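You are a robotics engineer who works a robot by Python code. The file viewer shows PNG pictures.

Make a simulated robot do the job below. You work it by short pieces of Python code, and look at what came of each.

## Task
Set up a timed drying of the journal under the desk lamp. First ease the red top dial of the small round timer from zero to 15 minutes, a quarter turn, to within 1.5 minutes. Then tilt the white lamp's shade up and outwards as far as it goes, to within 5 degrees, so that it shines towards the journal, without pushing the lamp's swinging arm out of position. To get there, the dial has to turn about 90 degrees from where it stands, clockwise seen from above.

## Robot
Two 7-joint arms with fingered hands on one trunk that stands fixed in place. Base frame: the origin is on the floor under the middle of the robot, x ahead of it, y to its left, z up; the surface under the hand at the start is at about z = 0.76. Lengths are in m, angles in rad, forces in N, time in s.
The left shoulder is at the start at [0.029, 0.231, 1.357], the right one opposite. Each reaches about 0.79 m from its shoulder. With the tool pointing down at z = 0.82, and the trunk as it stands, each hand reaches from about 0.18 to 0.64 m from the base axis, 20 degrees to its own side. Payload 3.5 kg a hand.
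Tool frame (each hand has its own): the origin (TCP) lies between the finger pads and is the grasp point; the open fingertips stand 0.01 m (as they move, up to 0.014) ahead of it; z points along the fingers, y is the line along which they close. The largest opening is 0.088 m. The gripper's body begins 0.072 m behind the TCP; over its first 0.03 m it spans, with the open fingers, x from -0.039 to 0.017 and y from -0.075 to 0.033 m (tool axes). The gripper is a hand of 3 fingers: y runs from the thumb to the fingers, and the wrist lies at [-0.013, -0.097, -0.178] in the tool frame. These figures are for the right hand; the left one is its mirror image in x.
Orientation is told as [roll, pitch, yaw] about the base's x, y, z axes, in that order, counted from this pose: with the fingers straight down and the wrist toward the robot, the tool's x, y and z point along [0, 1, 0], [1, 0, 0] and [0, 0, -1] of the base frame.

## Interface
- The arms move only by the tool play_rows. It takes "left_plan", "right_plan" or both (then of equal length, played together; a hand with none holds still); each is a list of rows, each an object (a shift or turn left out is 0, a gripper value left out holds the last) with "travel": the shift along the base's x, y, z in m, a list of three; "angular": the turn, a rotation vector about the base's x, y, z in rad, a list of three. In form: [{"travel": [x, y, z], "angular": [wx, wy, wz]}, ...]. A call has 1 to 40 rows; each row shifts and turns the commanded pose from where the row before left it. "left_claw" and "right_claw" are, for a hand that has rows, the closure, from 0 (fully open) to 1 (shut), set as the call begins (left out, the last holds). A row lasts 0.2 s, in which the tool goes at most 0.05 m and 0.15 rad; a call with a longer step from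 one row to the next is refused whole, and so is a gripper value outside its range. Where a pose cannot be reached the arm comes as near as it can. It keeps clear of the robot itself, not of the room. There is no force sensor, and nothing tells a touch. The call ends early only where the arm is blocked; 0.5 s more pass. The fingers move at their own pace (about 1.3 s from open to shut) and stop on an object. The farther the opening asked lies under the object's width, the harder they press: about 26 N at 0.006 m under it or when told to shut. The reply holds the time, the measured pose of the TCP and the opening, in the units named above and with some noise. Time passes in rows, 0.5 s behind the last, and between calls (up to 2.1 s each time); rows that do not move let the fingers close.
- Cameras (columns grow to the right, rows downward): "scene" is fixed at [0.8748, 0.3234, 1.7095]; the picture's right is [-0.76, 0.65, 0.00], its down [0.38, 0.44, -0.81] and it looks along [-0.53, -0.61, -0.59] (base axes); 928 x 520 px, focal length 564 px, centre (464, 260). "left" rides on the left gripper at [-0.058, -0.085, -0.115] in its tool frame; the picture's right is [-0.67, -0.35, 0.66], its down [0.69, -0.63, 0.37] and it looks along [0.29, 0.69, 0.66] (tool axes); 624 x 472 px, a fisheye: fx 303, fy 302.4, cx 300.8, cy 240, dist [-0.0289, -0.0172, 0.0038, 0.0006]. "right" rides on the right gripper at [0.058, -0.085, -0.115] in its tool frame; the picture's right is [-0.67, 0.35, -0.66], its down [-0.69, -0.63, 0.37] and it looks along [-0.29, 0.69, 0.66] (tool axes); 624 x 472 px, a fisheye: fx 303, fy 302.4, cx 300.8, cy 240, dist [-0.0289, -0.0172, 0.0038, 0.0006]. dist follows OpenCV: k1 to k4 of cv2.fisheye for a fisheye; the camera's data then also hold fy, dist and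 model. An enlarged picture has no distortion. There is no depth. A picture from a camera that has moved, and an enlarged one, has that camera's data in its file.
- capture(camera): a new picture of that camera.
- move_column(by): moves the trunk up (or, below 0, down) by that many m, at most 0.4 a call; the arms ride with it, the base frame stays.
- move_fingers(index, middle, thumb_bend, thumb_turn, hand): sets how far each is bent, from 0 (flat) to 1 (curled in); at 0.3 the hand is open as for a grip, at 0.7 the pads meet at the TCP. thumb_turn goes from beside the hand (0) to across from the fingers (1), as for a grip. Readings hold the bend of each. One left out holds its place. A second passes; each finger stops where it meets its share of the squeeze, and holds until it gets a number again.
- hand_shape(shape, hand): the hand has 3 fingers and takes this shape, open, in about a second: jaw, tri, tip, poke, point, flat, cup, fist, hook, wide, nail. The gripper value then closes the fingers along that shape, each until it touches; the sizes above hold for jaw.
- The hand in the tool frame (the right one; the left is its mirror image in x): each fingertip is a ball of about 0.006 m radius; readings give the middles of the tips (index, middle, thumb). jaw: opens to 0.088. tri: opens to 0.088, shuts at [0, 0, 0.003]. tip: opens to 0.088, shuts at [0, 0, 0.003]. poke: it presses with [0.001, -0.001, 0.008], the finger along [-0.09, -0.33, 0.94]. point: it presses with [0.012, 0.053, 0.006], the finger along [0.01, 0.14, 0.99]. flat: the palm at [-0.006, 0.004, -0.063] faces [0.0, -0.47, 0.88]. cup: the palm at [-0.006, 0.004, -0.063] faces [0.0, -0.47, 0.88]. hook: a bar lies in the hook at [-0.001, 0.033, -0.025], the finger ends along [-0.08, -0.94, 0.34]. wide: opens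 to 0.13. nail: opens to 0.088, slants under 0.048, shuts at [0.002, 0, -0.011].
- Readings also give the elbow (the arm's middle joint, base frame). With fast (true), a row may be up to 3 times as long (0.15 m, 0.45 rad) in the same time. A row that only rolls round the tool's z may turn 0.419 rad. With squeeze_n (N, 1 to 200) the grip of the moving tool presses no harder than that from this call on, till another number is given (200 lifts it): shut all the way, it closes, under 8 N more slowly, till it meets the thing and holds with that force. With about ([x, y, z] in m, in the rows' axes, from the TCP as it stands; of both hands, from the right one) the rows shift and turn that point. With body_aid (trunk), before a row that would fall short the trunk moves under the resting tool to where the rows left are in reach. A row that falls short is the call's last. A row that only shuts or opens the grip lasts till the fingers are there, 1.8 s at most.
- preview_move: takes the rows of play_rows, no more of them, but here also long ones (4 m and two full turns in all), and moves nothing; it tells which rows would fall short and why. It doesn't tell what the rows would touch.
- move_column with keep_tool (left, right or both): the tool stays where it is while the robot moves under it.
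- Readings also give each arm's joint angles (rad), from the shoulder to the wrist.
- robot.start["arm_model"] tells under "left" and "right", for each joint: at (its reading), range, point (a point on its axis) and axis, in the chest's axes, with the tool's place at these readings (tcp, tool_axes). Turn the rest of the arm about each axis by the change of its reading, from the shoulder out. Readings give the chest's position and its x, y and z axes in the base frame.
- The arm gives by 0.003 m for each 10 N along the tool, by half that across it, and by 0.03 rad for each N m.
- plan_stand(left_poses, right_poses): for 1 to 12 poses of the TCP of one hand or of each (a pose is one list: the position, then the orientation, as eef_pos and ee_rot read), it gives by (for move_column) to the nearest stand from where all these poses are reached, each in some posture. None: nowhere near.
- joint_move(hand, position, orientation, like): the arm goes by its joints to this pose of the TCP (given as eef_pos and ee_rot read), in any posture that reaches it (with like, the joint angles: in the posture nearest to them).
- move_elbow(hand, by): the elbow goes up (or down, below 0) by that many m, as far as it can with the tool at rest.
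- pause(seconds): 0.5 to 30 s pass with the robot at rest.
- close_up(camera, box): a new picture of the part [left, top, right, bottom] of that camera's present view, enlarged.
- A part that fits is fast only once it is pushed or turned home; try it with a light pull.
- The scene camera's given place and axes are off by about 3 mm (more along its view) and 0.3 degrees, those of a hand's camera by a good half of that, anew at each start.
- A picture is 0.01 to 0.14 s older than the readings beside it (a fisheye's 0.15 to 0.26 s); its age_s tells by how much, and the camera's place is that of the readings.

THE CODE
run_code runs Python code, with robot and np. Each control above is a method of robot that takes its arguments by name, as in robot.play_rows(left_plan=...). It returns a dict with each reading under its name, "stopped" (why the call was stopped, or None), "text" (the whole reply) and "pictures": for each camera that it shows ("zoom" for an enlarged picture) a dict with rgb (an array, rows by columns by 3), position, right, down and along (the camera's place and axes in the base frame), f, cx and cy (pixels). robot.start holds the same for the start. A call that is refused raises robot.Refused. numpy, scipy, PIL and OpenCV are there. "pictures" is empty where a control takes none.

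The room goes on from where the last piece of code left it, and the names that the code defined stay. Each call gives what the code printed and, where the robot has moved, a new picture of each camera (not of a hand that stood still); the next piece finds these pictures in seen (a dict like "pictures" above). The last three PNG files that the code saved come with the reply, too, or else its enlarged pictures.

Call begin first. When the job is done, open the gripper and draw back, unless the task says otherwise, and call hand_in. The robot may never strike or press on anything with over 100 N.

Request:
begin()

```text
The code runs in /workdir/runs/start0.
t: 0.0
left_eef_pos: [0.4016, 0.0548, 1.4427]
left_ee_rot: [0.0, 0.002, 0.002]
left_grip_width: 0.0877
left_shape: jaw
left_bend: [0.3, 0.3, 0.3, 0.97]
left_fingertips: [[-0.0048, 0.0496, 0.0023], [0.0091, 0.0506, 0.0031], [0.0002, -0.05, 0.0016]]
left_joint angles: [2.232, 0.96, -1.335, 1.78, -2.056, 1.923, -2.443]
left_elbow: [0.227, 0.3392, 1.5591]
right_eef_pos: [0.4083, -0.3486, 1.4646]
right_ee_rot: [0.001, 0.0, 0.001]
right_grip_width: 0.0875
right_shape: jaw
right_bend: [0.3, 0.3, 0.3, 0.97]
right_fingertips: [[0.0047, 0.0486, 0.0024], [-0.0094, 0.0501, 0.0028], [0.0001, -0.0495, 0.0008]]
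right_joint angles: [1.653, 1.581, -0.775, 1.733, -2.211, 2.133, 3.007]
right_elbow: [0.1397, -0.4993, 1.4555]
trunk travel left (down, up): [-0.4, 0.055]
chest position: [-0.0248, -0.0014, 1.3256]
chest axes: [[0.9999, 0.0002, -0.0107], [-0.0002, 1.0, 0.001], [0.0107, -0.001, 0.9999]]
at 0 s; pictures: scene, right, left
```

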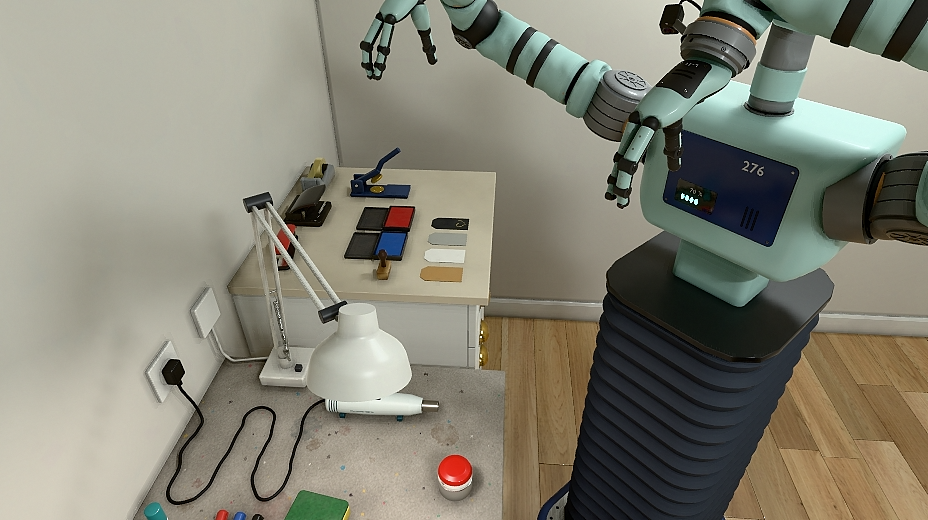

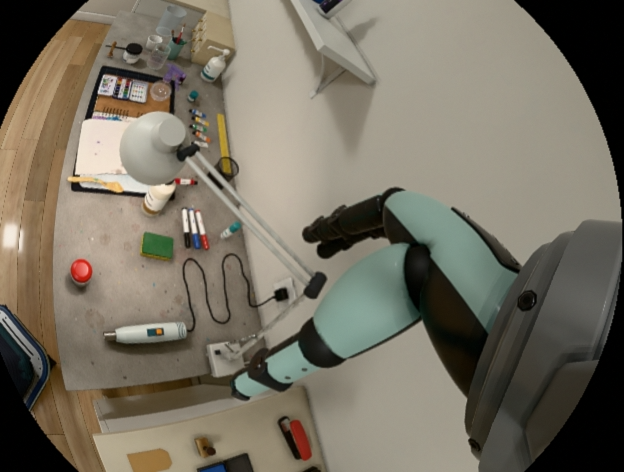

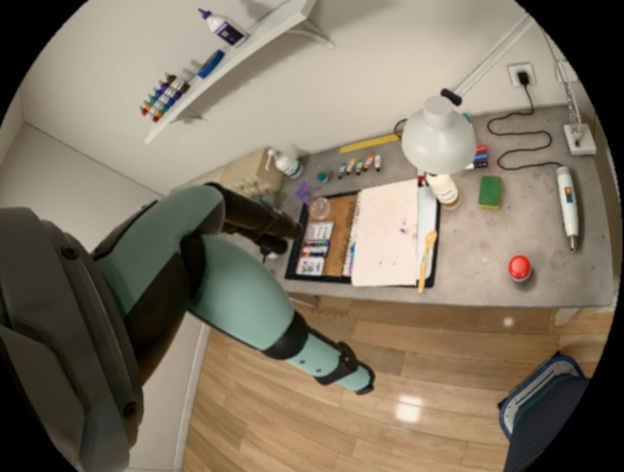

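```python
print(robot.start.keys())
for k,v in robot.start['pictures'].items():
    print(k,{a:(b if a!='rgb' else b.shape) for a,b in v.items()})
print(robot.start['arm_model'])
r=robot.close_up(camera='scene',box=[405,430,505,520])
r=robot.close_up(camera='scene',box=[220,170,460,440])
r=robot.close_up(camera='right',box=[100,90,340,320])
```

```text
dict_keys(['stopped', 'text', 't', 'left_eef_pos', 'left_ee_rot', 'left_grip_width', 'left_shape', 'left_bend', 'left_fingertips', 'left_joint angles', 'left_elbow', 'right_eef_pos', 'right_ee_rot', 'right_grip_width', 'right_shape', 'right_bend', 'right_fingertips', 'right_joint angles', 'right_elbow', 'trunk travel left (down, up)', 'chest position', 'chest axes', 'pictures', 'arm_model'])
scene {'position': array([0.8748, 0.3234, 1.7095]), 'right': array([-0.7582,  0.652 ,  0.    ]), 'down': array([ 0.3826,  0.4449, -0.8097]), 'along': array([-0.5279, -0.614 , -0.5868]), 'f': 564.0, 'cx': 464.0, 'cy': 260.0, 'age_s': 0.119, 'rgb': (520, 928, 3)}
right {'position': array([ 0.323 , -0.2898,  1.58  ]), 'right': array([ 0.3499, -0.6706,  0.6541]), 'down': array([-0.6295, -0.6855, -0.3659]), 'along': array([ 0.6937, -0.2838, -0.662 ]), 'f': 303.0, 'cx': 300.8, 'cy': 240.0, 'fy': 302.4, 'dist': array([-0.0289, -0.0172,  0.0038,  0.0006]), 'model': 'fisheye', 'age_s': 0.242, 'rgb': (472, 624, 3)}
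left {'position': array([ 0.3158, -0.004 ,  1.5591]), 'right': array([-0.3485, -0.6693, -0.6563]), 'down': array([-0.6299,  0.6857, -0.3648]), 'along': array([ 0.6942,  0.2862, -0.6605]), 'f': 303.0, 'cx': 300.8, 'cy': 240.0, 'fy': 302.4, 'dist': array([-0.0289, -0.0172,  0.0038,  0.0006]), 'model': 'fisheye', 'age_s': 0.237, 'rgb': (472, 624, 3)}
{'left': {'at': [2.2328, 0.96028, -1.3357, 1.78006, -2.05617, 1.92405, -2.44294], 'range': [[-1.15192, 2.96706], [-0.40143, 2.56563], [-2.56563, 2.56563], [0.03491, 2.51327], [-2.86234, 2.86234], [-2.86234, 2.86234], [-3.00197, 3.00197]], 'point': [[0.0378, 0.1744, 0.001], [0.0534, 0.2323, 0.0317], [0.1096, 0.2723, 0.09], [0.2501, 0.3398, 0.2348], [0.2871, 0.2584, 0.2695], [0.3241, 0.0701, 0.3005], [0.3577, 0.07, 0.2569]], 'axis': [[0.0005, -0.9556, -0.2945], [-0.616, -0.2323, 0.7527], [-0.6219, -0.4431, -0.6457], [0.7117, 0.0242, -0.7021], [-0.1904, 0.9686, -0.1596], [0.1352, 0.6641, 0.7353], [-0.6108, 0.0009, 0.7918]], 'slides': [False, False, False, False, False, False, False], 'tcp': [0.423, 0.0572, 0.1238], 'tool_axes': [[-0.0004, 1.0, -0.0014], [0.9999, 0.0004, 0.0113], [0.0113, -0.0014, -0.9999]]}, 'right': {'at': [1.65335, 1.58179, -0.77423, 1.73398, -2.21098, 2.13349, 3.00685], 'range': [[-1.15192, 2.96706], [-0.40143, 2.56563], [-2.56563, 2.56563], [0.03491, 2.51327], [-2.86234, 2.86234], [-2.86234, 2.86234], [-3.00197, 3.00197]], 'point': [[0.0378, -0.1717, 0.0014], [0.0576, -0.2327, 0.022], [0.0832, -0.3147, 0.0498], [0.1605, -0.4941, 0.134], [0.2221, -0.4669, 0.2023], [0.3297, -0.358, 0.3222], [0.3633, -0.358, 0.2786]], 'axis': [[-0.0005, -0.955, 0.2965], [0.084, -0.2955, -0.9516], [0.2835, -0.9085, 0.3071], [-0.7418, -0.0048, 0.6706], [0.5537, 0.5599, 0.6164], [0.3978, 0.8579, -0.3252], [0.611, -0.0003, -0.7916]],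 'slides': [False, False, False, False, False, False, False], 'tcp': [0.4286, -0.3454, 0.1455], 'tool_axes': [[0.0001, 1.0, -0.0004], [0.9999, -0.0001, 0.0116], [0.0116, -0.0003, -0.9999]]}}
at 0 s; pictures: 002_zoom.png, 003_zoom.png, 004_zoom.png
```

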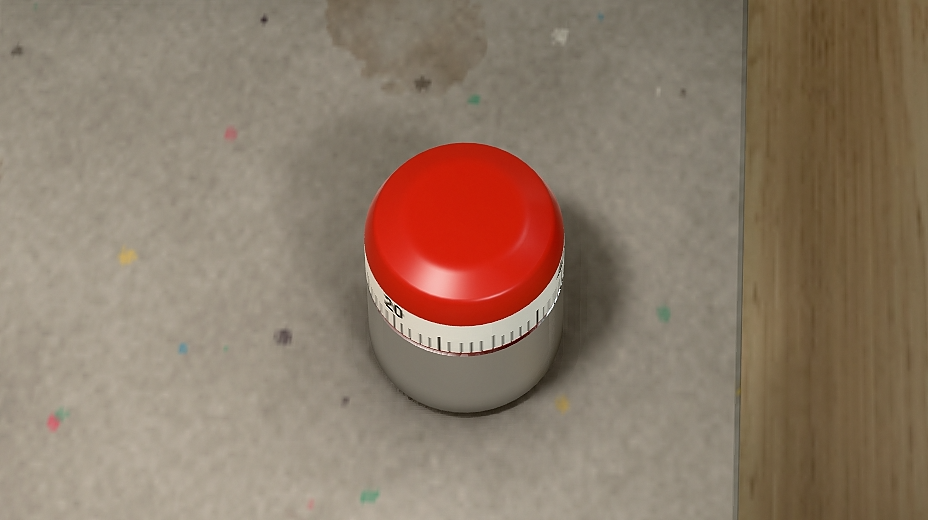

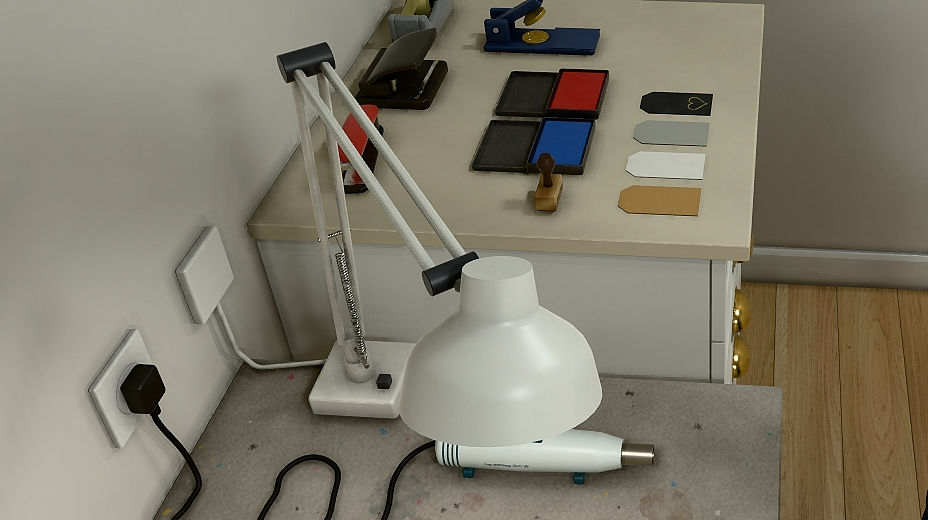

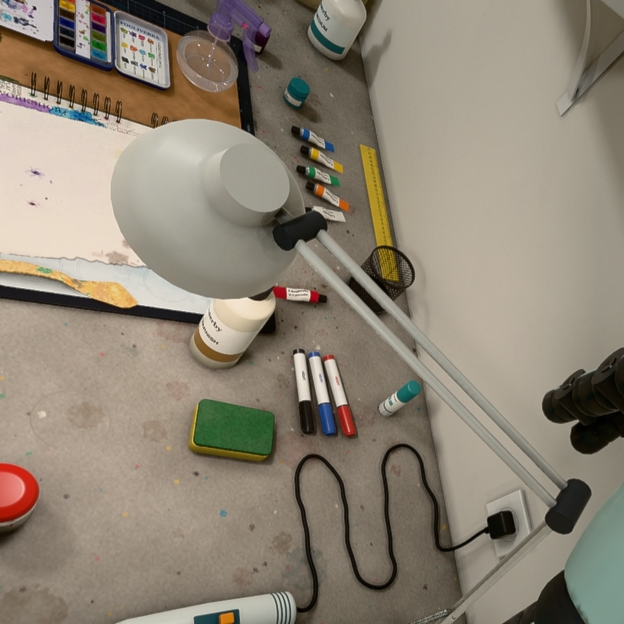

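```python
import cv2
from PIL import Image
from scipy.spatial.transform import Rotation as Rot
def ray(p,u,v):
    f=p['f']; fy=p.get('fy',f)
    x=(u-p['cx'])/f; y=(v-p['cy'])/fy
    if p.get('model')=='fisheye':
        k=p['dist']; td=np.hypot(x,y); t=td
        for i in range(30):
            t=t-(t*(1+k[0]*t**2+k[1]*t**4+k[2]*t**6+k[3]*t**8)-td)/(1+3*k[0]*t**2+5*k[1]*t**4+7*k[2]*t**6+9*k[3]*t**8)
        d=np.array([x/td*np.sin(t),y/td*np.sin(t),np.cos(t)])
    else: d=np.array([x,y,1.]); d/=np.linalg.norm(d)
    w=d[0]*np.array(p['right'])+d[1]*np.array(p['down'])+d[2]*np.array(p['along'])
    return np.array(p['position']),w/np.linalg.norm(w)
def proj(p,P):
    q=np.atleast_2d(P)-np.array(p['position'])
    x=q@np.array(p['right']);y=q@np.array(p['down']);z=q@np.array(p['along'])
    f=p['f'];fy=p.get('fy',f)
    if p.get('model')=='fisheye':
        k=p['dist'];r=np.hypot(x,y);t=np.arctan2(r,z);td=t*(1+k[0]*t**2+k[1]*t**4+k[2]*t**6+k[3]*t**8)
        o=np.stack([p['cx']+f*td*x/r,p['cy']+fy*td*y/r],1)
    else: o=np.stack([p['cx']+f*x/z,p['cy']+fy*y/z],1)
    return o if np.ndim(P)>1 else o[0]
def tri(*obs):
    A=np.zeros((3,3));b=np.zeros(3);rs=[ray(*o) for o in obs]
    for o,d in rs:
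        M=np.eye(3)-np.outer(d,d);A+=M;b+=M@o
    P=np.linalg.solve(A,b)
    return P,[round(float(np.linalg.norm(np.cross(P-o,d))),4) for o,d in rs]
def onz(p,u,v,z):
    o,d=ray(p,u,v);return o+d*(z-o[2])/d[2]
np.set_printoptions(precision=4,suppress=True)
S0=robot.start['pictures']
def cu(cam,box):
    r=robot.close_up(camera=cam,box=box); return r['pictures']['zoom']
zs_t=cu('scene',[405,430,505,520]);zs_l=cu('scene',[220,170,460,440]);zr_l=cu('right',[100,90,340,320])
zl_l=cu('left',[380,30,560,210]);zl_t=cu('left',[480,230,560,310]);zr_t=cu('right',[42,232,122,312])
print({a:(b if a!='rgb' else b.shape) for a,b in zl_l.items()})
```

```text
{'position': array([ 0.3158, -0.004 ,  1.5591]), 'right': array([-0.3485, -0.6693, -0.6563]), 'down': array([-0.6299,  0.6857, -0.3648]), 'along': array([ 0.6942,  0.2862, -0.6605]), 'f': 305.6, 'cx': -31.4, 'cy': 655.1, 'age_s': 0.237, 'rgb': (624, 624, 3)}
at 0 s; pictures: 008_zoom.png, 009_zoom.png, 010_zoom.png
```

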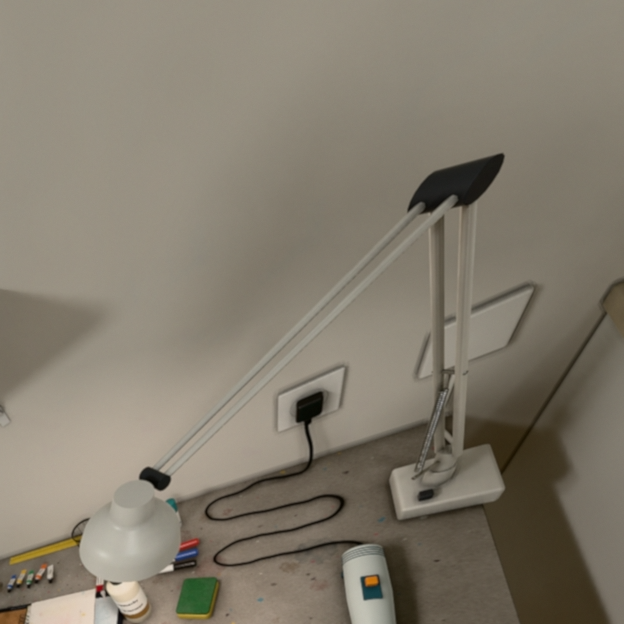

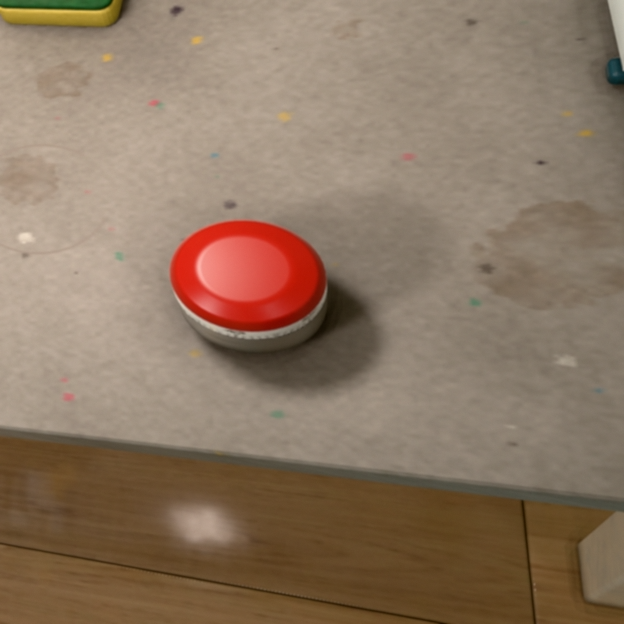

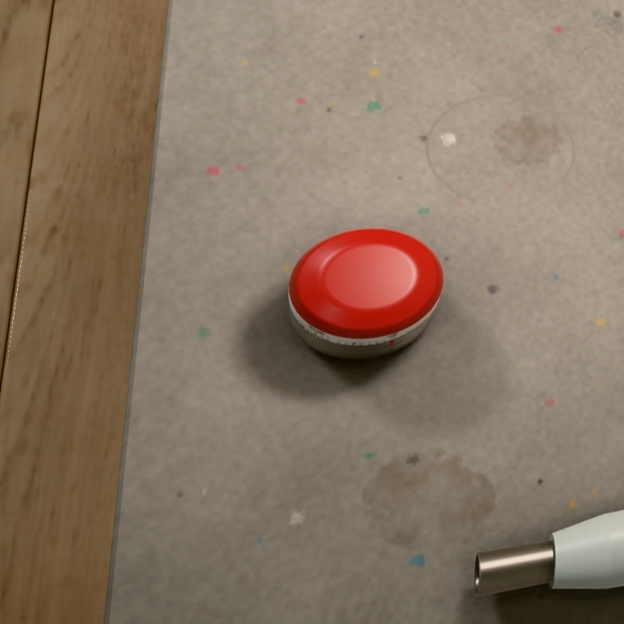

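```python
print('timer top',tri((zs_t,464,212),(zl_t,243,268),(zr_t,371,276)))
print('speck dark',tri((zs_t,283,336),(zl_t,230,204),(zr_t,492,289)))
print('speck yellow',tri((zs_t,128,257),(zl_t,285,117),(zr_t,601,323)))
print('speck pink',tri((zs_t,231,134),(zl_t,409,157),(zr_t,550,402)))
print('speck white',tri((zs_t,560,36),(zl_t,566,360),(zr_t,297,517)))
print('speck green',tri((zs_t,664,314),(zl_t,278,414),(zr_t,204,332)))
print('shade top',tri((zs_l,497,268),(zl_l,134,495),(zr_l,254,176)))
print('head hinge',tri((zs_l,450,274),(zl_l,155,478),(zr_l,300,230)))
print('elbow',tri((zs_l,305,62),(zl_l,457,184),(zr_l,568,506)))
print('base pivot',tri((zs_l,358,365),(zl_l,440,467)))
print('switch',tri((zs_l,384,379),(zl_l,426,494)))
```

```text
timer top (array([ 0.4949, -0.1458,  0.8141]), [0.0017, 0.0013, 0.0014])
speck dark (array([ 0.541 , -0.1818,  0.7515]), [0.0015, 0.0017, 0.0012])
speck yellow (array([ 0.562 , -0.2389,  0.7497]), [0.0018, 0.0015, 0.0017])
speck pink (array([ 0.5084, -0.2538,  0.7505]), [0.0016, 0.0018, 0.0019])
speck white (array([ 0.3974, -0.21  ,  0.751 ]), [0.0013, 0.0014, 0.0013])
speck green (array([ 0.4429, -0.1076,  0.7512]), [0.0016, 0.0015, 0.0013])
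shade top (array([ 0.6296, -0.1648,  1.2517]), [0.0012, 0.0025, 0.0023])
head hinge (array([ 0.6449, -0.2031,  1.2301]), [0.0013, 0.0024, 0.0018])
elbow (array([ 0.6122, -0.4903,  1.2547]), [0.0015, 0.0031, 0.0024])
base pivot (array([ 0.6   , -0.6128,  0.7964]), [0.0051, 0.0051])
switch (array([ 0.5843, -0.577 ,  0.7863]), [0.0007, 0.0007])
at 0 s; pictures: none, as the robot has not moved
```

```python
R0=np.array([[0,1,0],[1,0,0],[0,0,-1.]]).T
def RM(rpy): return Rot.from_euler('xyz',rpy).as_matrix()@R0
def RPY(R): return Rot.from_matrix(R@R0.T).as_euler('xyz')
last=dict(robot.start)
def upd(r):
    global last
    last={**last,**{k:v for k,v in r.items() if k!='pictures'}}
    if r.get('stopped'): print('STOPPED',r['stopped'])
    return r
def pose(h): return np.array(last[h+'_eef_pos']),RM(last[h+'_ee_rot'])
def rows_between(p0,R0_,p1,R1,step=0.03,ang=0.1,n=None):
    dp=np.array(p1)-p0; w=Rot.from_matrix(R1@R0_.T).as_rotvec()
    if n is None: n=max(1,int(np.ceil(max(np.linalg.norm(dp)/step,np.linalg.norm(w)/ang))))
    return [{'travel':(dp/n).tolist(),'angular':(w/n).tolist()} for i in range(n)]
def show(h):
    print(h,'t',last['t'],'pos',last[h+'_eef_pos'],'rot',last[h+'_ee_rot'],'w',last[h+'_grip_width'],'q',last[h+'_joint angles'],'elbow',last[h+'_elbow'])
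def go(h,p,R=None,step=0.03,ang=0.1,claw=None,**kw):
    p0,Ra=pose(h)
    if R is None: R=Ra
    elif np.ndim(R)==1: R=RM(R)
    rows=rows_between(p0,Ra,p,R,step,ang)
    for i in range(0,len(rows),40):
        a={h+'_plan':rows[i:i+40],**kw}
        if claw is not None: a[h+'_claw']=claw
        r=upd(robot.play_rows(**a))
        if r['stopped']: break
    show(h); return r
def prev(h,*wps):
    p0,Ra=pose(h);rows=[]
    for p,R in wps:
        if np.ndim(R)==1: R=RM(R)
        rows+=rows_between(p0,Ra,p,R,n=1);p0=np.array(p);Ra=R
    r=robot.preview_move(**{h+'_plan':rows});print(r['text']);return r
print(zs_t['f'])
prev('right',([0.38,-0.25,1.1],[0,0,0]),([0.40,-0.2,0.92],[0,0,0]),([0.495,-0.146,0.9],[0,0,0.78]),([0.495,-0.146,0.79],[0,0,0.78]),([0.495,-0.146,0.79],[0,0,-0.78]))
prev('right',([0.38,-0.25,1.1],[0,0,0]),([0.40,-0.2,0.92],[0,0,0]),([0.495,-0.146,0.9],[0,0,1.57]),([0.495,-0.146,0.79],[0,0,1.57]),([0.495,-0.146,0.79],[0,0,0]))
```

```text
3258.5
right hand would fall short: row 1, 2, 3, 5 (row 1: joint 5, 7 at its end (1 is at the shoulder); short by 0.198 m and 0.0 rad; another posture of the arm reaches the last pose; with body_aid the robot looks for a place from which the rows are in reach)
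right fingertips at the last pose, as now bent (base frame): [[0.531, -0.175, 0.79], [0.522, -0.186, 0.789], [0.457, -0.109, 0.791]]
right hand would fall short: row 1, 2, 3, 4 (row 1: joint 5, 7 at its end (1 is at the shoulder); short by 0.198 m and 0.0 rad; another posture of the arm reaches the last pose; with body_aid the robot looks for a place from which the rows are in reach)
right fingertips at the last pose, as now bent (base frame): [[0.542, -0.139, 0.79], [0.543, -0.153, 0.789], [0.443, -0.144, 0.791]]
at 0 s; pictures: scene
```

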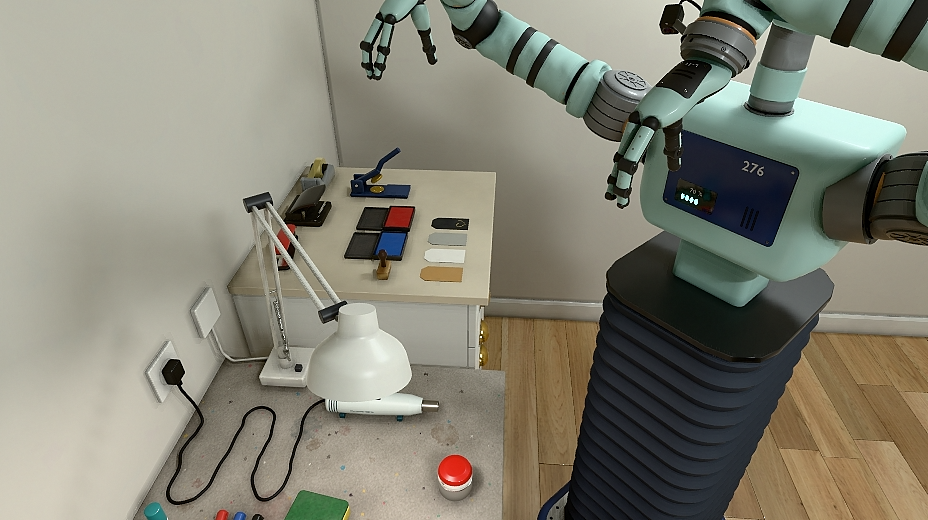

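```python
from scipy.optimize import least_squares
AM=robot.start['arm_model']
def chest():
    return np.array(last['chest position']),np.array(last['chest axes']).T
def fk(h,q,ch=None,full=False):
    m=AM[h];c,C=ch if ch is not None else chest()
    R=np.eye(3);t=np.zeros(3);pts=[]
    for i in range(7):
        a=np.array(m['axis'][i]);a=a/np.linalg.norm(a);p=np.array(m['point'][i])
        pts.append(c+C@(R@p+t))
        Ri=Rot.from_rotvec(a*(q[i]-m['at'][i])).as_matrix()
        t=R@(p-Ri@p)+t;R=R@Ri
    P=c+C@(R@np.array(m['tcp'])+t);Rt=C@R@np.array(m['tool_axes']).T
    return (P,Rt,np.array(pts)) if full else (P,Rt)
for h in('left','right'):
    P,R,pts=fk(h,last[h+'_joint angles'],full=True);print(P,RPY(R),pts)
def ik(h,P,R,q0,ch=None,wq=0.0,qref=None):
    rg=np.array(AM[h]['range'])
    if np.ndim(R)==1:R=RM(R)
    if qref is None:qref=np.array(q0)
    def f(q):
        p,r=fk(h,q,ch)
        return np.r_[(p-P),0.3*Rot.from_matrix(r@R.T).as_rotvec(),wq*(q-qref)]
    s=least_squares(f,np.clip(q0,rg[:,0]+1e-3,rg[:,1]-1e-3),bounds=(rg[:,0],rg[:,1]),max_nfev=60)
    return s.x,np.linalg.norm(s.fun[:6])
def margin(h,q):
    rg=np.array(AM[h]['range']);return np.min(np.minimum(q-rg[:,0],rg[:,1]-q))
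rng=np.random.default_rng(0)
def sols(h,P,R,n=20,ch=None):
    rg=np.array(AM[h]['range']);out=[]
    for i in range(n):
        q,e=ik(h,np.array(P),R,rng.uniform(rg[:,0],rg[:,1]),ch,wq=0.002,qref=rg.mean(1))
        if e<0.002 and not any(np.abs(q-o).max()<0.2 for o in out):out.append(q)
    return out
for yaw in(1.57,0.78,0,-0.78):
    print('yaw',yaw)
    for q in sols('right',[0.495,-0.146,0.8],[0,0,yaw],12):print(q.round(2),round(margin('right',q),2),fk('right',q,full=True)[2][3].round(2))
```

```text
[0.3995 0.0555 1.4448] [-0.0009 -0.0006 -0.0006] [[0.013  0.173  1.3264]
 [0.0289 0.2309 1.3569]
 [0.0858 0.2708 1.4146]
 [0.2279 0.3382 1.5579]
 [0.2652 0.2568 1.5921]
 [0.3026 0.0684 1.6226]
 [0.3357 0.0683 1.5786]]
[ 0.4058 -0.3469  1.4659] [ 0.001  -0.0001 -0.0001] [[ 0.013  -0.1731  1.3264]
 [ 0.0331 -0.2341  1.3467]
 [ 0.0591 -0.3161  1.3742]
 [ 0.1375 -0.4955  1.4573]
 [ 0.1999 -0.4684  1.5249]
 [ 0.3089 -0.3597  1.6437]
 [ 0.342  -0.3597  1.5997]]
yaw 1.57
yaw 0.78
[ 0.55  0.42 -0.77  1.01 -2.29  0.71  2.47] 0.53 [ 0.2  -0.33  1.1 ]
[ 0.76 -0.4   1.28  1.02  2.67  1.24  1.2 ] 0.0 [ 0.2  -0.13  1.11]
[ 0.48  0.33 -0.55  1.01  1.13 -0.83 -0.38] 0.73 [ 0.18 -0.31  1.08]
[ 1.1   0.53 -2.02  1.02  0.78  0.02  0.88] 0.54 [ 0.29 -0.32  1.21]
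[ 1.02 -0.4   1.86  1.02  2.44  1.17  0.96] 0.0 [ 0.24 -0.11  1.15]
yaw 0
[ 0.29 -0.06 -0.1   1.16  0.07 -0.94  0.52] 0.35 [ 0.12 -0.21  1.04]
[ 0.33  0.12 -0.38  1.17  0.18 -0.97  0.8 ] 0.52 [ 0.14 -0.26  1.05]
yaw -0.78
[ 0.46 -0.06 -0.34  0.94 -0.13 -1.41  1.82] 0.34 [ 0.17 -0.2   1.07]
[ 1.34  0.05 -2.57  0.94 -2.07  0.91 -0.9 ] 0.0 [ 0.31 -0.18  1.23]
[ 0.47 -0.4   0.39  0.93  1.74  1.08 -2.29] 0.0 [ 0.15 -0.12  1.08]
[ 0.43 -0.21 -0.03  0.93 -0.44 -1.28  1.63] 0.19 [ 0.16 -0.16  1.07]
at 0 s; pictures: none, as the robot has not moved
```

```python
qa=np.array(last['right_joint angles'])
for tgt in ([0.30,-0.35,1.1],[0.33,-0.28,1.0]):
    qb,e=ik('right',np.array(tgt),[0,0,0],[0.33,0.3,-0.38,1.6,0.18,-0.97,0.8],wq=0.002)
    print(tgt,qb,e)
    for s in np.linspace(0,1,11):
        P,R,pts=fk('right',qa+(qb-qa)*s,full=True);print(round(s,1),P,pts[6],pts[3])
```

```text
[0.3, -0.35, 1.1] [-0.3248  1.1426  0.2638  2.5133  1.3385 -1.5836  1.1469] 6.802948729185324e-05
0.0 [ 0.4058 -0.3469  1.4659] [ 0.342  -0.3597  1.5997] [ 0.1375 -0.4955  1.4573]
0.1 [ 0.4203 -0.2871  1.4254] [ 0.3629 -0.3304  1.5557] [ 0.1512 -0.4987  1.433 ]
0.2 [ 0.4179 -0.2215  1.4012] [ 0.371  -0.3045  1.5154] [ 0.1595 -0.5028  1.4045]
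0.3 [ 0.4069 -0.1676  1.4019] [ 0.3702 -0.2872  1.4824] [ 0.1612 -0.5077  1.3729]
0.4 [ 0.404  -0.1422  1.4214] [ 0.3662 -0.2821  1.4551] [ 0.1553 -0.5127  1.3399]
0.5 [ 0.4205 -0.1525  1.4369] [ 0.3623 -0.2891  1.428 ] [ 0.1415 -0.5175  1.3072]
0.6 [ 0.4503 -0.192   1.4219] [ 0.3573 -0.305   1.3951] [ 0.1198 -0.5213  1.2767]
0.7 [ 0.4713 -0.2445  1.363 ] [ 0.346  -0.3242  1.3543] [ 0.0907 -0.5237  1.2502]
0.8 [ 0.458  -0.293   1.2707] [ 0.3227 -0.3418  1.3089] [ 0.055  -0.524   1.2295]
0.9 [ 0.3981 -0.3279  1.173 ] [ 0.2853 -0.3548  1.2663] [ 0.0142 -0.5218  1.216 ]
1.0 [ 0.3  -0.35  1.1 ] [ 0.2363 -0.3627  1.2338] [-0.03   -0.5168  1.2109]
[0.33, -0.28, 1.0] [-0.1514  0.6542 -0.1434  2.376   0.8718 -1.7049  1.032 ] 4.3484745510439784e-05
0.0 [ 0.4058 -0.3469  1.4659] [ 0.342  -0.3597  1.5997] [ 0.1375 -0.4955  1.4573]
0.1 [ 0.4356 -0.2796  1.4161] [ 0.3778 -0.3195  1.5473] [ 0.1652 -0.4926  1.4313]
0.2 [ 0.4442 -0.2032  1.3785] [ 0.3969 -0.2824  1.4952] [ 0.1865 -0.4902  1.3962]
0.3 [ 0.4391 -0.1365  1.3655] [ 0.4029 -0.254   1.4492] [ 0.199  -0.488   1.3541]
0.4 [ 0.4391 -0.0989  1.3741] [ 0.4025 -0.2386  1.4097] [ 0.2011 -0.4854  1.3074]
0.5 [ 0.458  -0.1002  1.3814] [ 0.4004 -0.237   1.3716] [ 0.1918 -0.4816  1.2587]
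0.6 [ 0.4904 -0.1351  1.3578] [ 0.3958 -0.2461  1.3285] [ 0.1709 -0.4759  1.2111]
0.7 [ 0.5121 -0.186   1.2885] [ 0.3837 -0.2606  1.278 ] [ 0.1389 -0.4675  1.1674]
0.8 [ 0.496  -0.2329  1.1852] [ 0.3585 -0.2748  1.2236] [ 0.0972 -0.4558  1.1303]
0.9 [ 0.4314 -0.264   1.0789] [ 0.3183 -0.2856  1.1731] [ 0.0478 -0.4403  1.1021]
1.0 [ 0.33 -0.28  1.  ] [ 0.2663 -0.2927  1.1338] [-0.0067 -0.4206  1.0844]
at 0 s; pictures: none, as the robot has not moved
```

```python
for tgt,rot in (([0.25,-0.45,1.1],[0,0,0]),([0.25,-0.45,1.05],[0,0,-0.5]),([0.28,-0.5,1.2],[0,-0.5,-0.5])):
    qb,e=ik('right',np.array(tgt),rot,[0.0,0.8,-0.1,2.0,0.8,-1.5,1.0],wq=0.002)
    print(tgt,qb,e)
    for s in np.linspace(0,1,11):
        P,R,pts=fk('right',qa+(qb-qa)*s,full=True);print(round(s,1),P,pts[6],pts[3])
```

```text
[0.25, -0.45, 1.1] [-0.5714  0.8506  0.7078  2.3721  1.5898 -1.6061  0.5987] 3.864396060217182e-05
0.0 [ 0.4058 -0.3469  1.4659] [ 0.342  -0.3597  1.5997] [ 0.1375 -0.4955  1.4573]
0.1 [ 0.4205 -0.2777  1.4285] [ 0.365  -0.3268  1.5575] [ 0.1585 -0.4967  1.4286]
0.2 [ 0.417  -0.2082  1.4132] [ 0.3739 -0.3021  1.5202] [ 0.1715 -0.4995  1.392 ]
0.3 [ 0.4074 -0.1615  1.4289] [ 0.374  -0.2925  1.4911] [ 0.1741 -0.5031  1.3499]
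0.4 [ 0.4116 -0.1583  1.4623] [ 0.3718 -0.3016  1.4664] [ 0.1646 -0.5068  1.3053]
0.5 [ 0.438  -0.2026  1.4801] [ 0.3691 -0.3276  1.4379] [ 0.1423 -0.5094  1.2617]
0.6 [ 0.4717 -0.2779  1.4515] [ 0.3618 -0.3636  1.3994] [ 0.1075 -0.5098  1.2226]
0.7 [ 0.4829 -0.356   1.3712] [ 0.3424 -0.4007  1.3513] [ 0.0617 -0.507   1.1915]
0.8 [ 0.4484 -0.4135  1.263 ] [ 0.3058 -0.4315  1.3013] [ 0.0072 -0.4999  1.1714]
0.9 [ 0.3653 -0.4425  1.1635] [ 0.252  -0.4522  1.2594] [-0.0527 -0.4878  1.1645]
1.0 [ 0.25 -0.45  1.1 ] [ 0.1863 -0.4626  1.2338] [-0.1141 -0.4701  1.1723]
[0.25, -0.45, 1.05] [-0.5521  0.7703  0.4551  2.4426  1.0926 -1.6905  1.1941] 2.3047915870743816e-05
0.0 [ 0.4058 -0.3469  1.4659] [ 0.342  -0.3597  1.5997] [ 0.1375 -0.4955  1.4573]
0.1 [ 0.4292 -0.28    1.4208] [ 0.3713 -0.3246  1.5504] [ 0.1611 -0.4957  1.4277]
0.2 [ 0.4318 -0.2089  1.3927] [ 0.3846 -0.2959  1.5038] [ 0.1764 -0.4974  1.3892]
0.3 [ 0.424  -0.1552  1.3931] [ 0.3864 -0.28    1.4649] [ 0.1807 -0.4997  1.3445]
0.4 [ 0.4253 -0.1394  1.4141] [ 0.3833 -0.281   1.4321] [ 0.172  -0.5018  1.2968]
0.5 [ 0.4462 -0.1696  1.4278] [ 0.3783 -0.2988  1.3987] [ 0.1498 -0.5027  1.2498]
0.6 [ 0.476  -0.2361  1.4039] [ 0.3687 -0.3285  1.3581] [ 0.1143 -0.501   1.2074]
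0.7 [ 0.4876 -0.3163  1.3311] [ 0.348  -0.3626  1.3093] [ 0.0671 -0.4959  1.1732]
0.8 [ 0.4556 -0.3858  1.2257] [ 0.3105 -0.3936  1.2578] [ 0.0108 -0.4862  1.1504]
0.9 [ 0.372  -0.4304  1.1214] [ 0.2557 -0.4167  1.2131] [-0.0511 -0.4714  1.1414]
1.0 [ 0.25 -0.45  1.05] [ 0.188  -0.4305  1.1838] [-0.1146 -0.4508  1.1475]
[0.28, -0.5, 1.2] [-1.1519  1.201   0.9419  2.5133  0.6718 -1.0317  1.5712] 0.002842813344823932
0.0 [ 0.4058 -0.3469  1.4659] [ 0.342  -0.3597  1.5997] [ 0.1375 -0.4955  1.4573]
0.1 [ 0.4205 -0.3039  1.414 ] [ 0.3645 -0.343   1.5461] [ 0.1484 -0.5026  1.4242]
0.2 [ 0.42   -0.2583  1.3751] [ 0.3724 -0.3313  1.4957] [ 0.149  -0.511   1.3871]
0.3 [ 0.4103 -0.2212  1.3572] [ 0.3685 -0.3274  1.4526] [ 0.1377 -0.5198  1.3492]
0.4 [ 0.4021 -0.2044  1.3589] [ 0.3567 -0.3333  1.4177] [ 0.1142 -0.5277  1.3142]
0.5 [ 0.4028 -0.2159  1.3685] [ 0.3398 -0.3491  1.3889] [ 0.0795 -0.5335  1.2858]
0.6 [ 0.4107 -0.2561  1.3696] [ 0.3184 -0.3726  1.3631] [ 0.0356 -0.5362  1.2676]
0.7 [ 0.4149 -0.3177  1.3496] [ 0.2912 -0.3997  1.3385] [-0.014  -0.5347  1.2621]
0.8 [ 0.4007 -0.3879  1.3069] [ 0.257  -0.4254  1.3157] [-0.065  -0.5285  1.2712]
0.9 [ 0.357  -0.4529  1.2511] [ 0.2158 -0.4453  1.2974] [-0.1127 -0.5172  1.2951]
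1.0 [ 0.2814 -0.5022  1.1997] [ 0.1699 -0.4562  1.2868] [-0.1521 -0.5011  1.3329]
at 0 s; pictures: none, as the robot has not moved
```

```python
qb,e=ik('right',np.array([0.26,-0.43,1.1]),[0,0,0],[-0.5,0.85,0.6,2.37,1.5,-1.6,0.6],wq=0.002);print(qb,e)
r=upd(robot.joint_move(hand='right',position=[0.26,-0.43,1.1],orientation=[0,0,0],like=qb.tolist()));print(r['text'])
```

```text
[-0.5321  0.8756  0.642   2.4126  1.5433 -1.6218  0.6936] 3.82293182169481e-06
t: 5.1
left_eef_pos: [0.4011, 0.0545, 1.4423]
left_ee_rot: [0.001, 0.002, 0.002]
left_grip_width: 0.0877
left_shape: jaw
left_bend: [0.3, 0.3, 0.3, 0.97]
left_fingertips: [[-0.0048, 0.0496, 0.0023], [0.0091, 0.0506, 0.0031], [0.0002, -0.05, 0.0016]]
left_joint angles: [2.232, 0.958, -1.339, 1.777, -2.056, 1.923, -2.445]
left_elbow: [0.2277, 0.3384, 1.5566]
right_eef_pos: [0.26, -0.4299, 1.1011]
right_ee_rot: [0.001, 0.0, 0.003]
right_grip_width: 0.088
right_shape: jaw
right_bend: [0.3, 0.3, 0.3, 0.97]
right_fingertips: [[0.0047, 0.0486, 0.0024], [-0.0094, 0.0501, 0.0028], [0.0001, -0.0495, 0.0008]]
right_joint angles: [-0.529, 0.874, 0.648, 2.417, 1.552, -1.632, 0.7]
right_elbow: [-0.1039, -0.4746, 1.1728]
trunk travel left (down, up): [-0.4, 0.055]
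chest position: [-0.0268, -0.0021, 1.3261]
chest axes: [[1.0, 0.0, -0.0098], [0.0, 1.0, 0.0011], [0.0098, -0.0011, 1.0]]
at 5 s; pictures: scene, right
```

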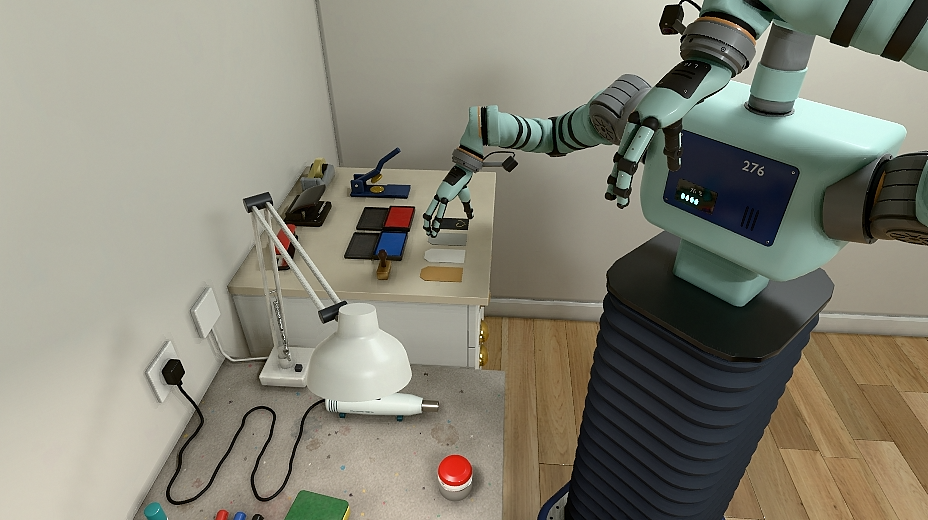

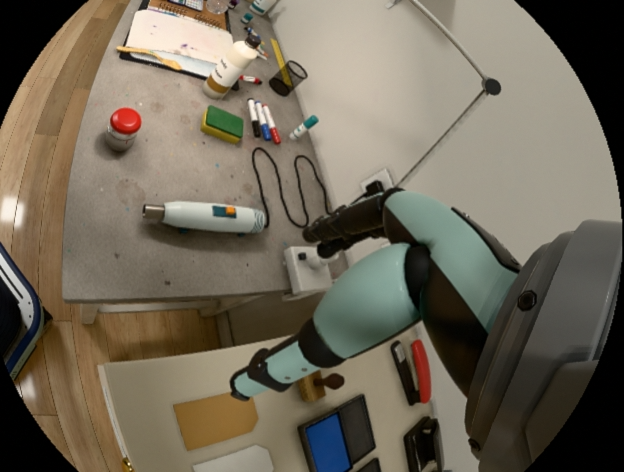

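```python
prev('right',([0.40,-0.28,0.95],[0,0,0.6]),([0.46,-0.25,0.87],[0,0,0.78]),([0.495,-0.146,0.88],[0,0,0.78]),([0.495,-0.146,0.79],[0,0,0.78]),([0.495,-0.146,0.79],[0,0,-0.85]))
go('right',[0.40,-0.28,0.95],[0,0,0.6])
go('right',[0.46,-0.25,0.87],[0,0,0.78])
def look(cam,P,half=40):
    p=robot.capture(camera=cam)['pictures'][cam];u,v=proj(p,np.array(P))
    W,H=(928,520) if cam=='scene' else (624,472)
    b=[int(max(0,u-half)),int(max(0,v-half)),int(min(W,u+half)),int(min(H,v+half))]
    return cu(cam,b)
T=np.array([0.495,-0.146,0.785])
z1=look('right',T,55)
```

```text
every row is in reach
right fingertips at the last pose, as now bent (base frame): [[0.531, -0.18, 0.787], [0.521, -0.19, 0.786], [0.462, -0.108, 0.788]]
right t 7.4 pos [0.3993, -0.2782, 0.95] rot [-0.002, 0.0, 0.597] w 0.088 q [0.035, 0.623, -0.113, 1.929, 1.225, -1.415, 0.11] elbow [0.0519, -0.4157, 1.0805]
right t 9.4 pos [0.462, -0.2515, 0.8695] rot [0.0, 0.001, 0.784] w 0.088 q [0.253, 0.489, -0.223, 1.435, 1.255, -1.229, -0.344] elbow [0.1175, -0.3705, 1.0732]
at 9 s; pictures: scene, right, 020_zoom.png
```

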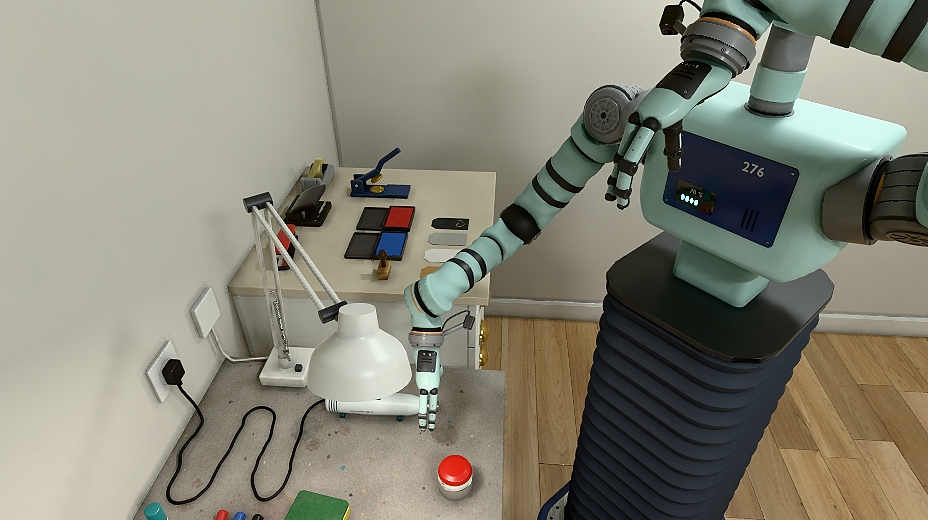

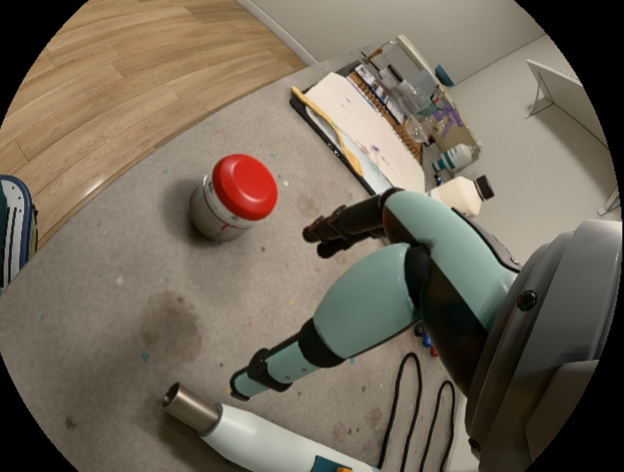

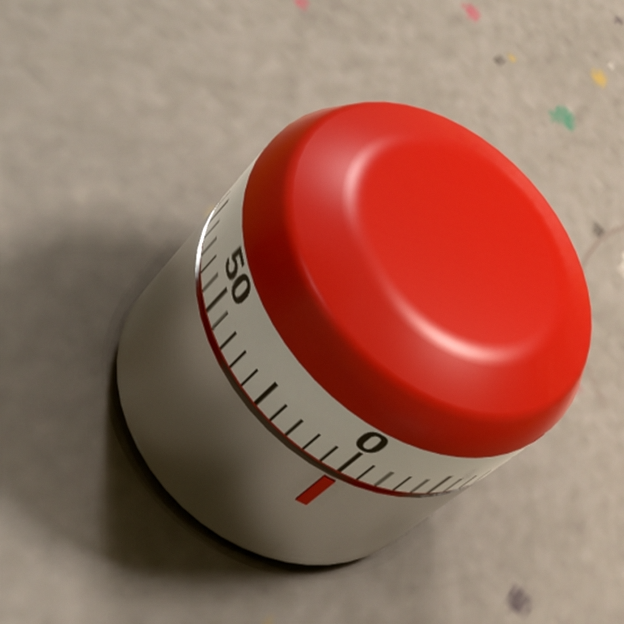

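```python
obs={'a':[(z1,[(243,215),(247,260),(265,315),(300,365),(350,410),(400,443),(450,457),(500,456),(255,160)]),(zs_t,[(365,248),(380,285),(420,315),(465,326),(510,317),(545,290),(563,255)])],
'b':[(z1,[(197,265),(200,300),(215,350),(250,405),(300,452),(350,480),(400,495),(440,493)]),(zs_t,[(370,295),(400,335),(440,352),(465,354),(500,348),(540,325),(560,292)])]}
def res(x):
    o=[]
    for k,z in(('a',x[3]),('b',x[4])):
        for p,pts in obs[k]:
            for u,v in pts:o.append(np.linalg.norm(onz(p,u,v,z)[:2]-x[:2])-x[2])
    return np.array(o)
s=least_squares(res,[0.495,-0.146,0.032,0.8,0.788]);print(s.x,np.abs(s.fun).max())
print('top',tri((z1,455,245),(zs_t,464,212),(zr_t,371,276),(zl_t,243,268)))
print('speck dark',tri((z1,518,599),(zs_t,283,336),(zl_t,230,204),(zr_t,492,289)))
print('speck green',tri((z1,563,117),(zr_t,374,106)),onz(z1,518,599,0.751),onz(z1,563,117,0.751),onz(zr_t,374,106,0.751))
for u,v in [(118,370),(130,420),(160,470),(200,515),(260,555),(310,565),(355,560)]:
    print(onz(z1,u,v,0.755),np.linalg.norm(onz(z1,u,v,0.755)[:2]-s.x[:2]))
print('pointer',onz(z1,330,479,s.x[4]-0.001))
```

```text
[ 0.4969 -0.1444  0.0319  0.8058  0.7904] 0.00277803748548661
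top (array([ 0.4954, -0.1457,  0.8161]), [0.0021, 0.0024, 0.0008, 0.0018])
speck dark (array([ 0.5416, -0.1817,  0.7545]), [0.0031, 0.0027, 0.0023, 0.0003])
speck green (array([ 0.5845, -0.0588,  0.7587]), [0.0009, 0.0009]) [ 0.5482 -0.1809  0.751 ] [ 0.5928 -0.0522  0.751 ] [ 0.5863 -0.056   0.751 ]
[ 0.4687 -0.1413  0.755 ] 0.028280038088305228
[ 0.4697 -0.1508  0.755 ] 0.027899556524445705
[ 0.4739 -0.1599  0.755 ] 0.02773632525343352
[ 0.48  -0.168  0.755] 0.028976278024218264
[ 0.4901 -0.175   0.755 ] 0.0313545398264378
[ 0.4997 -0.1766  0.755 ] 0.03232790125633405
[ 0.5092 -0.1753  0.755 ] 0.03325117333411056
pointer [ 0.4851 -0.1757  0.7894]
at 9 s; pictures: none, as the robot has not moved
```

```python
go('right',[0.495,-0.146,0.86],[0,0,0.78],step=0.025)
z2=look('right',T,60)
```

```text
right t 10.9 pos [0.4945, -0.1441, 0.8592] rot [0.002, 0.006, 0.772] w 0.088 q [0.396, 0.281, -0.326, 1.29, 1.016, -1.164, -0.213] elbow [0.1615, -0.3037, 1.069]
at 11 s; pictures: scene, right, 024_zoom.png
```

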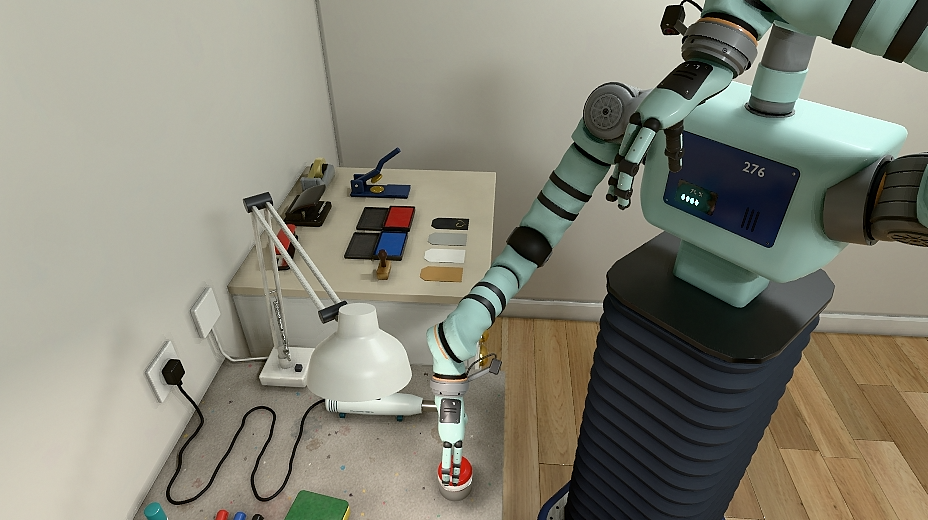

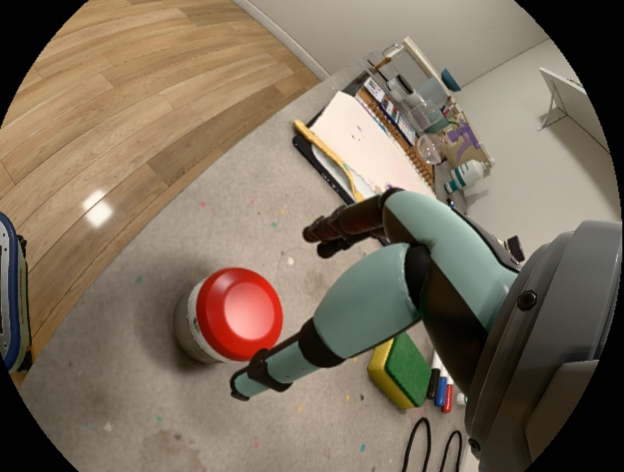

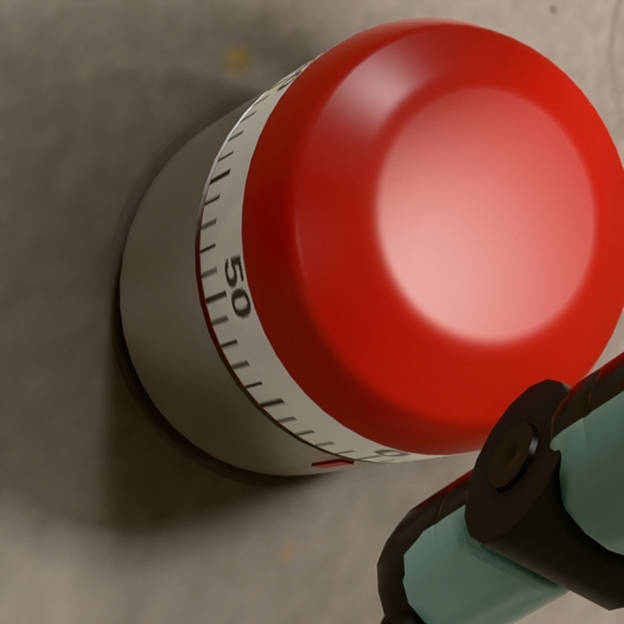

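```python
print('top',tri((z1,455,245),(z2,486,215)))
print('pointer top',tri((z1,330,479),(z2,353,462)),'bottom',tri((z1,301,501),(z2,313,465)))
obs={'a':[(z1,obs['a'][0][1]),(z2,[(275,105),(250,160),(242,220),(249,290),(275,355),(320,410),(380,444),(440,454)])],
'b':[(z1,obs['b'][0][1]),(z2,[(215,165),(198,250),(205,305),(228,362),(265,410),(310,444),(350,460)])]}
s=least_squares(res,[0.495,-0.146,0.032,0.8,0.788]);print(s.x,np.abs(s.fun).max())
```

```text
top (array([ 0.5006, -0.1437,  0.8138]), [0.0006, 0.0006])
pointer top (array([ 0.4893, -0.1731,  0.784 ]), [0.0008, 0.0008]) bottom (array([ 0.4887, -0.1726,  0.7737]), [0.0, 0.0])
[ 0.5028 -0.1428  0.0324  0.8001  0.7845] 0.000600881060803006
at 11 s; pictures: none, as the robot has not moved
```

```python
from PIL import ImageDraw
def tips(h):
    P,R=pose(h);return P+np.array(last[h+'_fingertips'])@R.T
def overlay(p,name,pts=(),curves=()):
    im=Image.fromarray(p['rgb']).convert('RGB');d=ImageDraw.Draw(im)
    for P in pts:
        u,v=proj(p,np.array(P));d.line([u-6,v,u+6,v],fill=(255,255,0));d.line([u,v-6,u,v+6],fill=(255,255,0))
    for c in curves:
        uv=proj(p,np.array(c));d.line([tuple(x) for x in uv],fill=(0,90,255))
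    im.save(name)
def circ(c,r,z):
    a=np.linspace(0,2*np.pi,60);return np.stack([c[0]+r*np.cos(a),c[1]+r*np.sin(a),z+0*a],1)
go('right',[0.500,-0.144,0.83],[0,0,0.78],step=0.015)
upd(robot.pause(seconds=0.5));show('right')
z3=look('right',[0.5,-0.144,0.81],130);s3=look('scene',[0.5,-0.144,0.81],45)
c=[0.5028,-0.1428]
overlay(z3,'o1.png',tips('right'),[circ(c,0.0324,0.8001),circ(c,0.0324,0.7845)])
overlay(s3,'o2.png',tips('right'),[circ(c,0.0324,0.8001),circ(c,0.0324,0.7845)])
```

```text
right t 11.8 pos [0.4996, -0.1447, 0.8302] rot [0.004, -0.005, 0.782] w 0.088 q [0.422, 0.257, -0.333, 1.141, 1.03, -1.044, -0.349] elbow [0.1675, -0.2939, 1.0653]
right t 12.3 pos [0.4997, -0.1449, 0.8303] rot [0.004, -0.005, 0.782] w 0.088 q [0.422, 0.257, -0.333, 1.141, 1.03, -1.044, -0.347] elbow [0.1675, -0.2939, 1.0653]
at 12 s; pictures: scene, right, o1.png, o2.png
```

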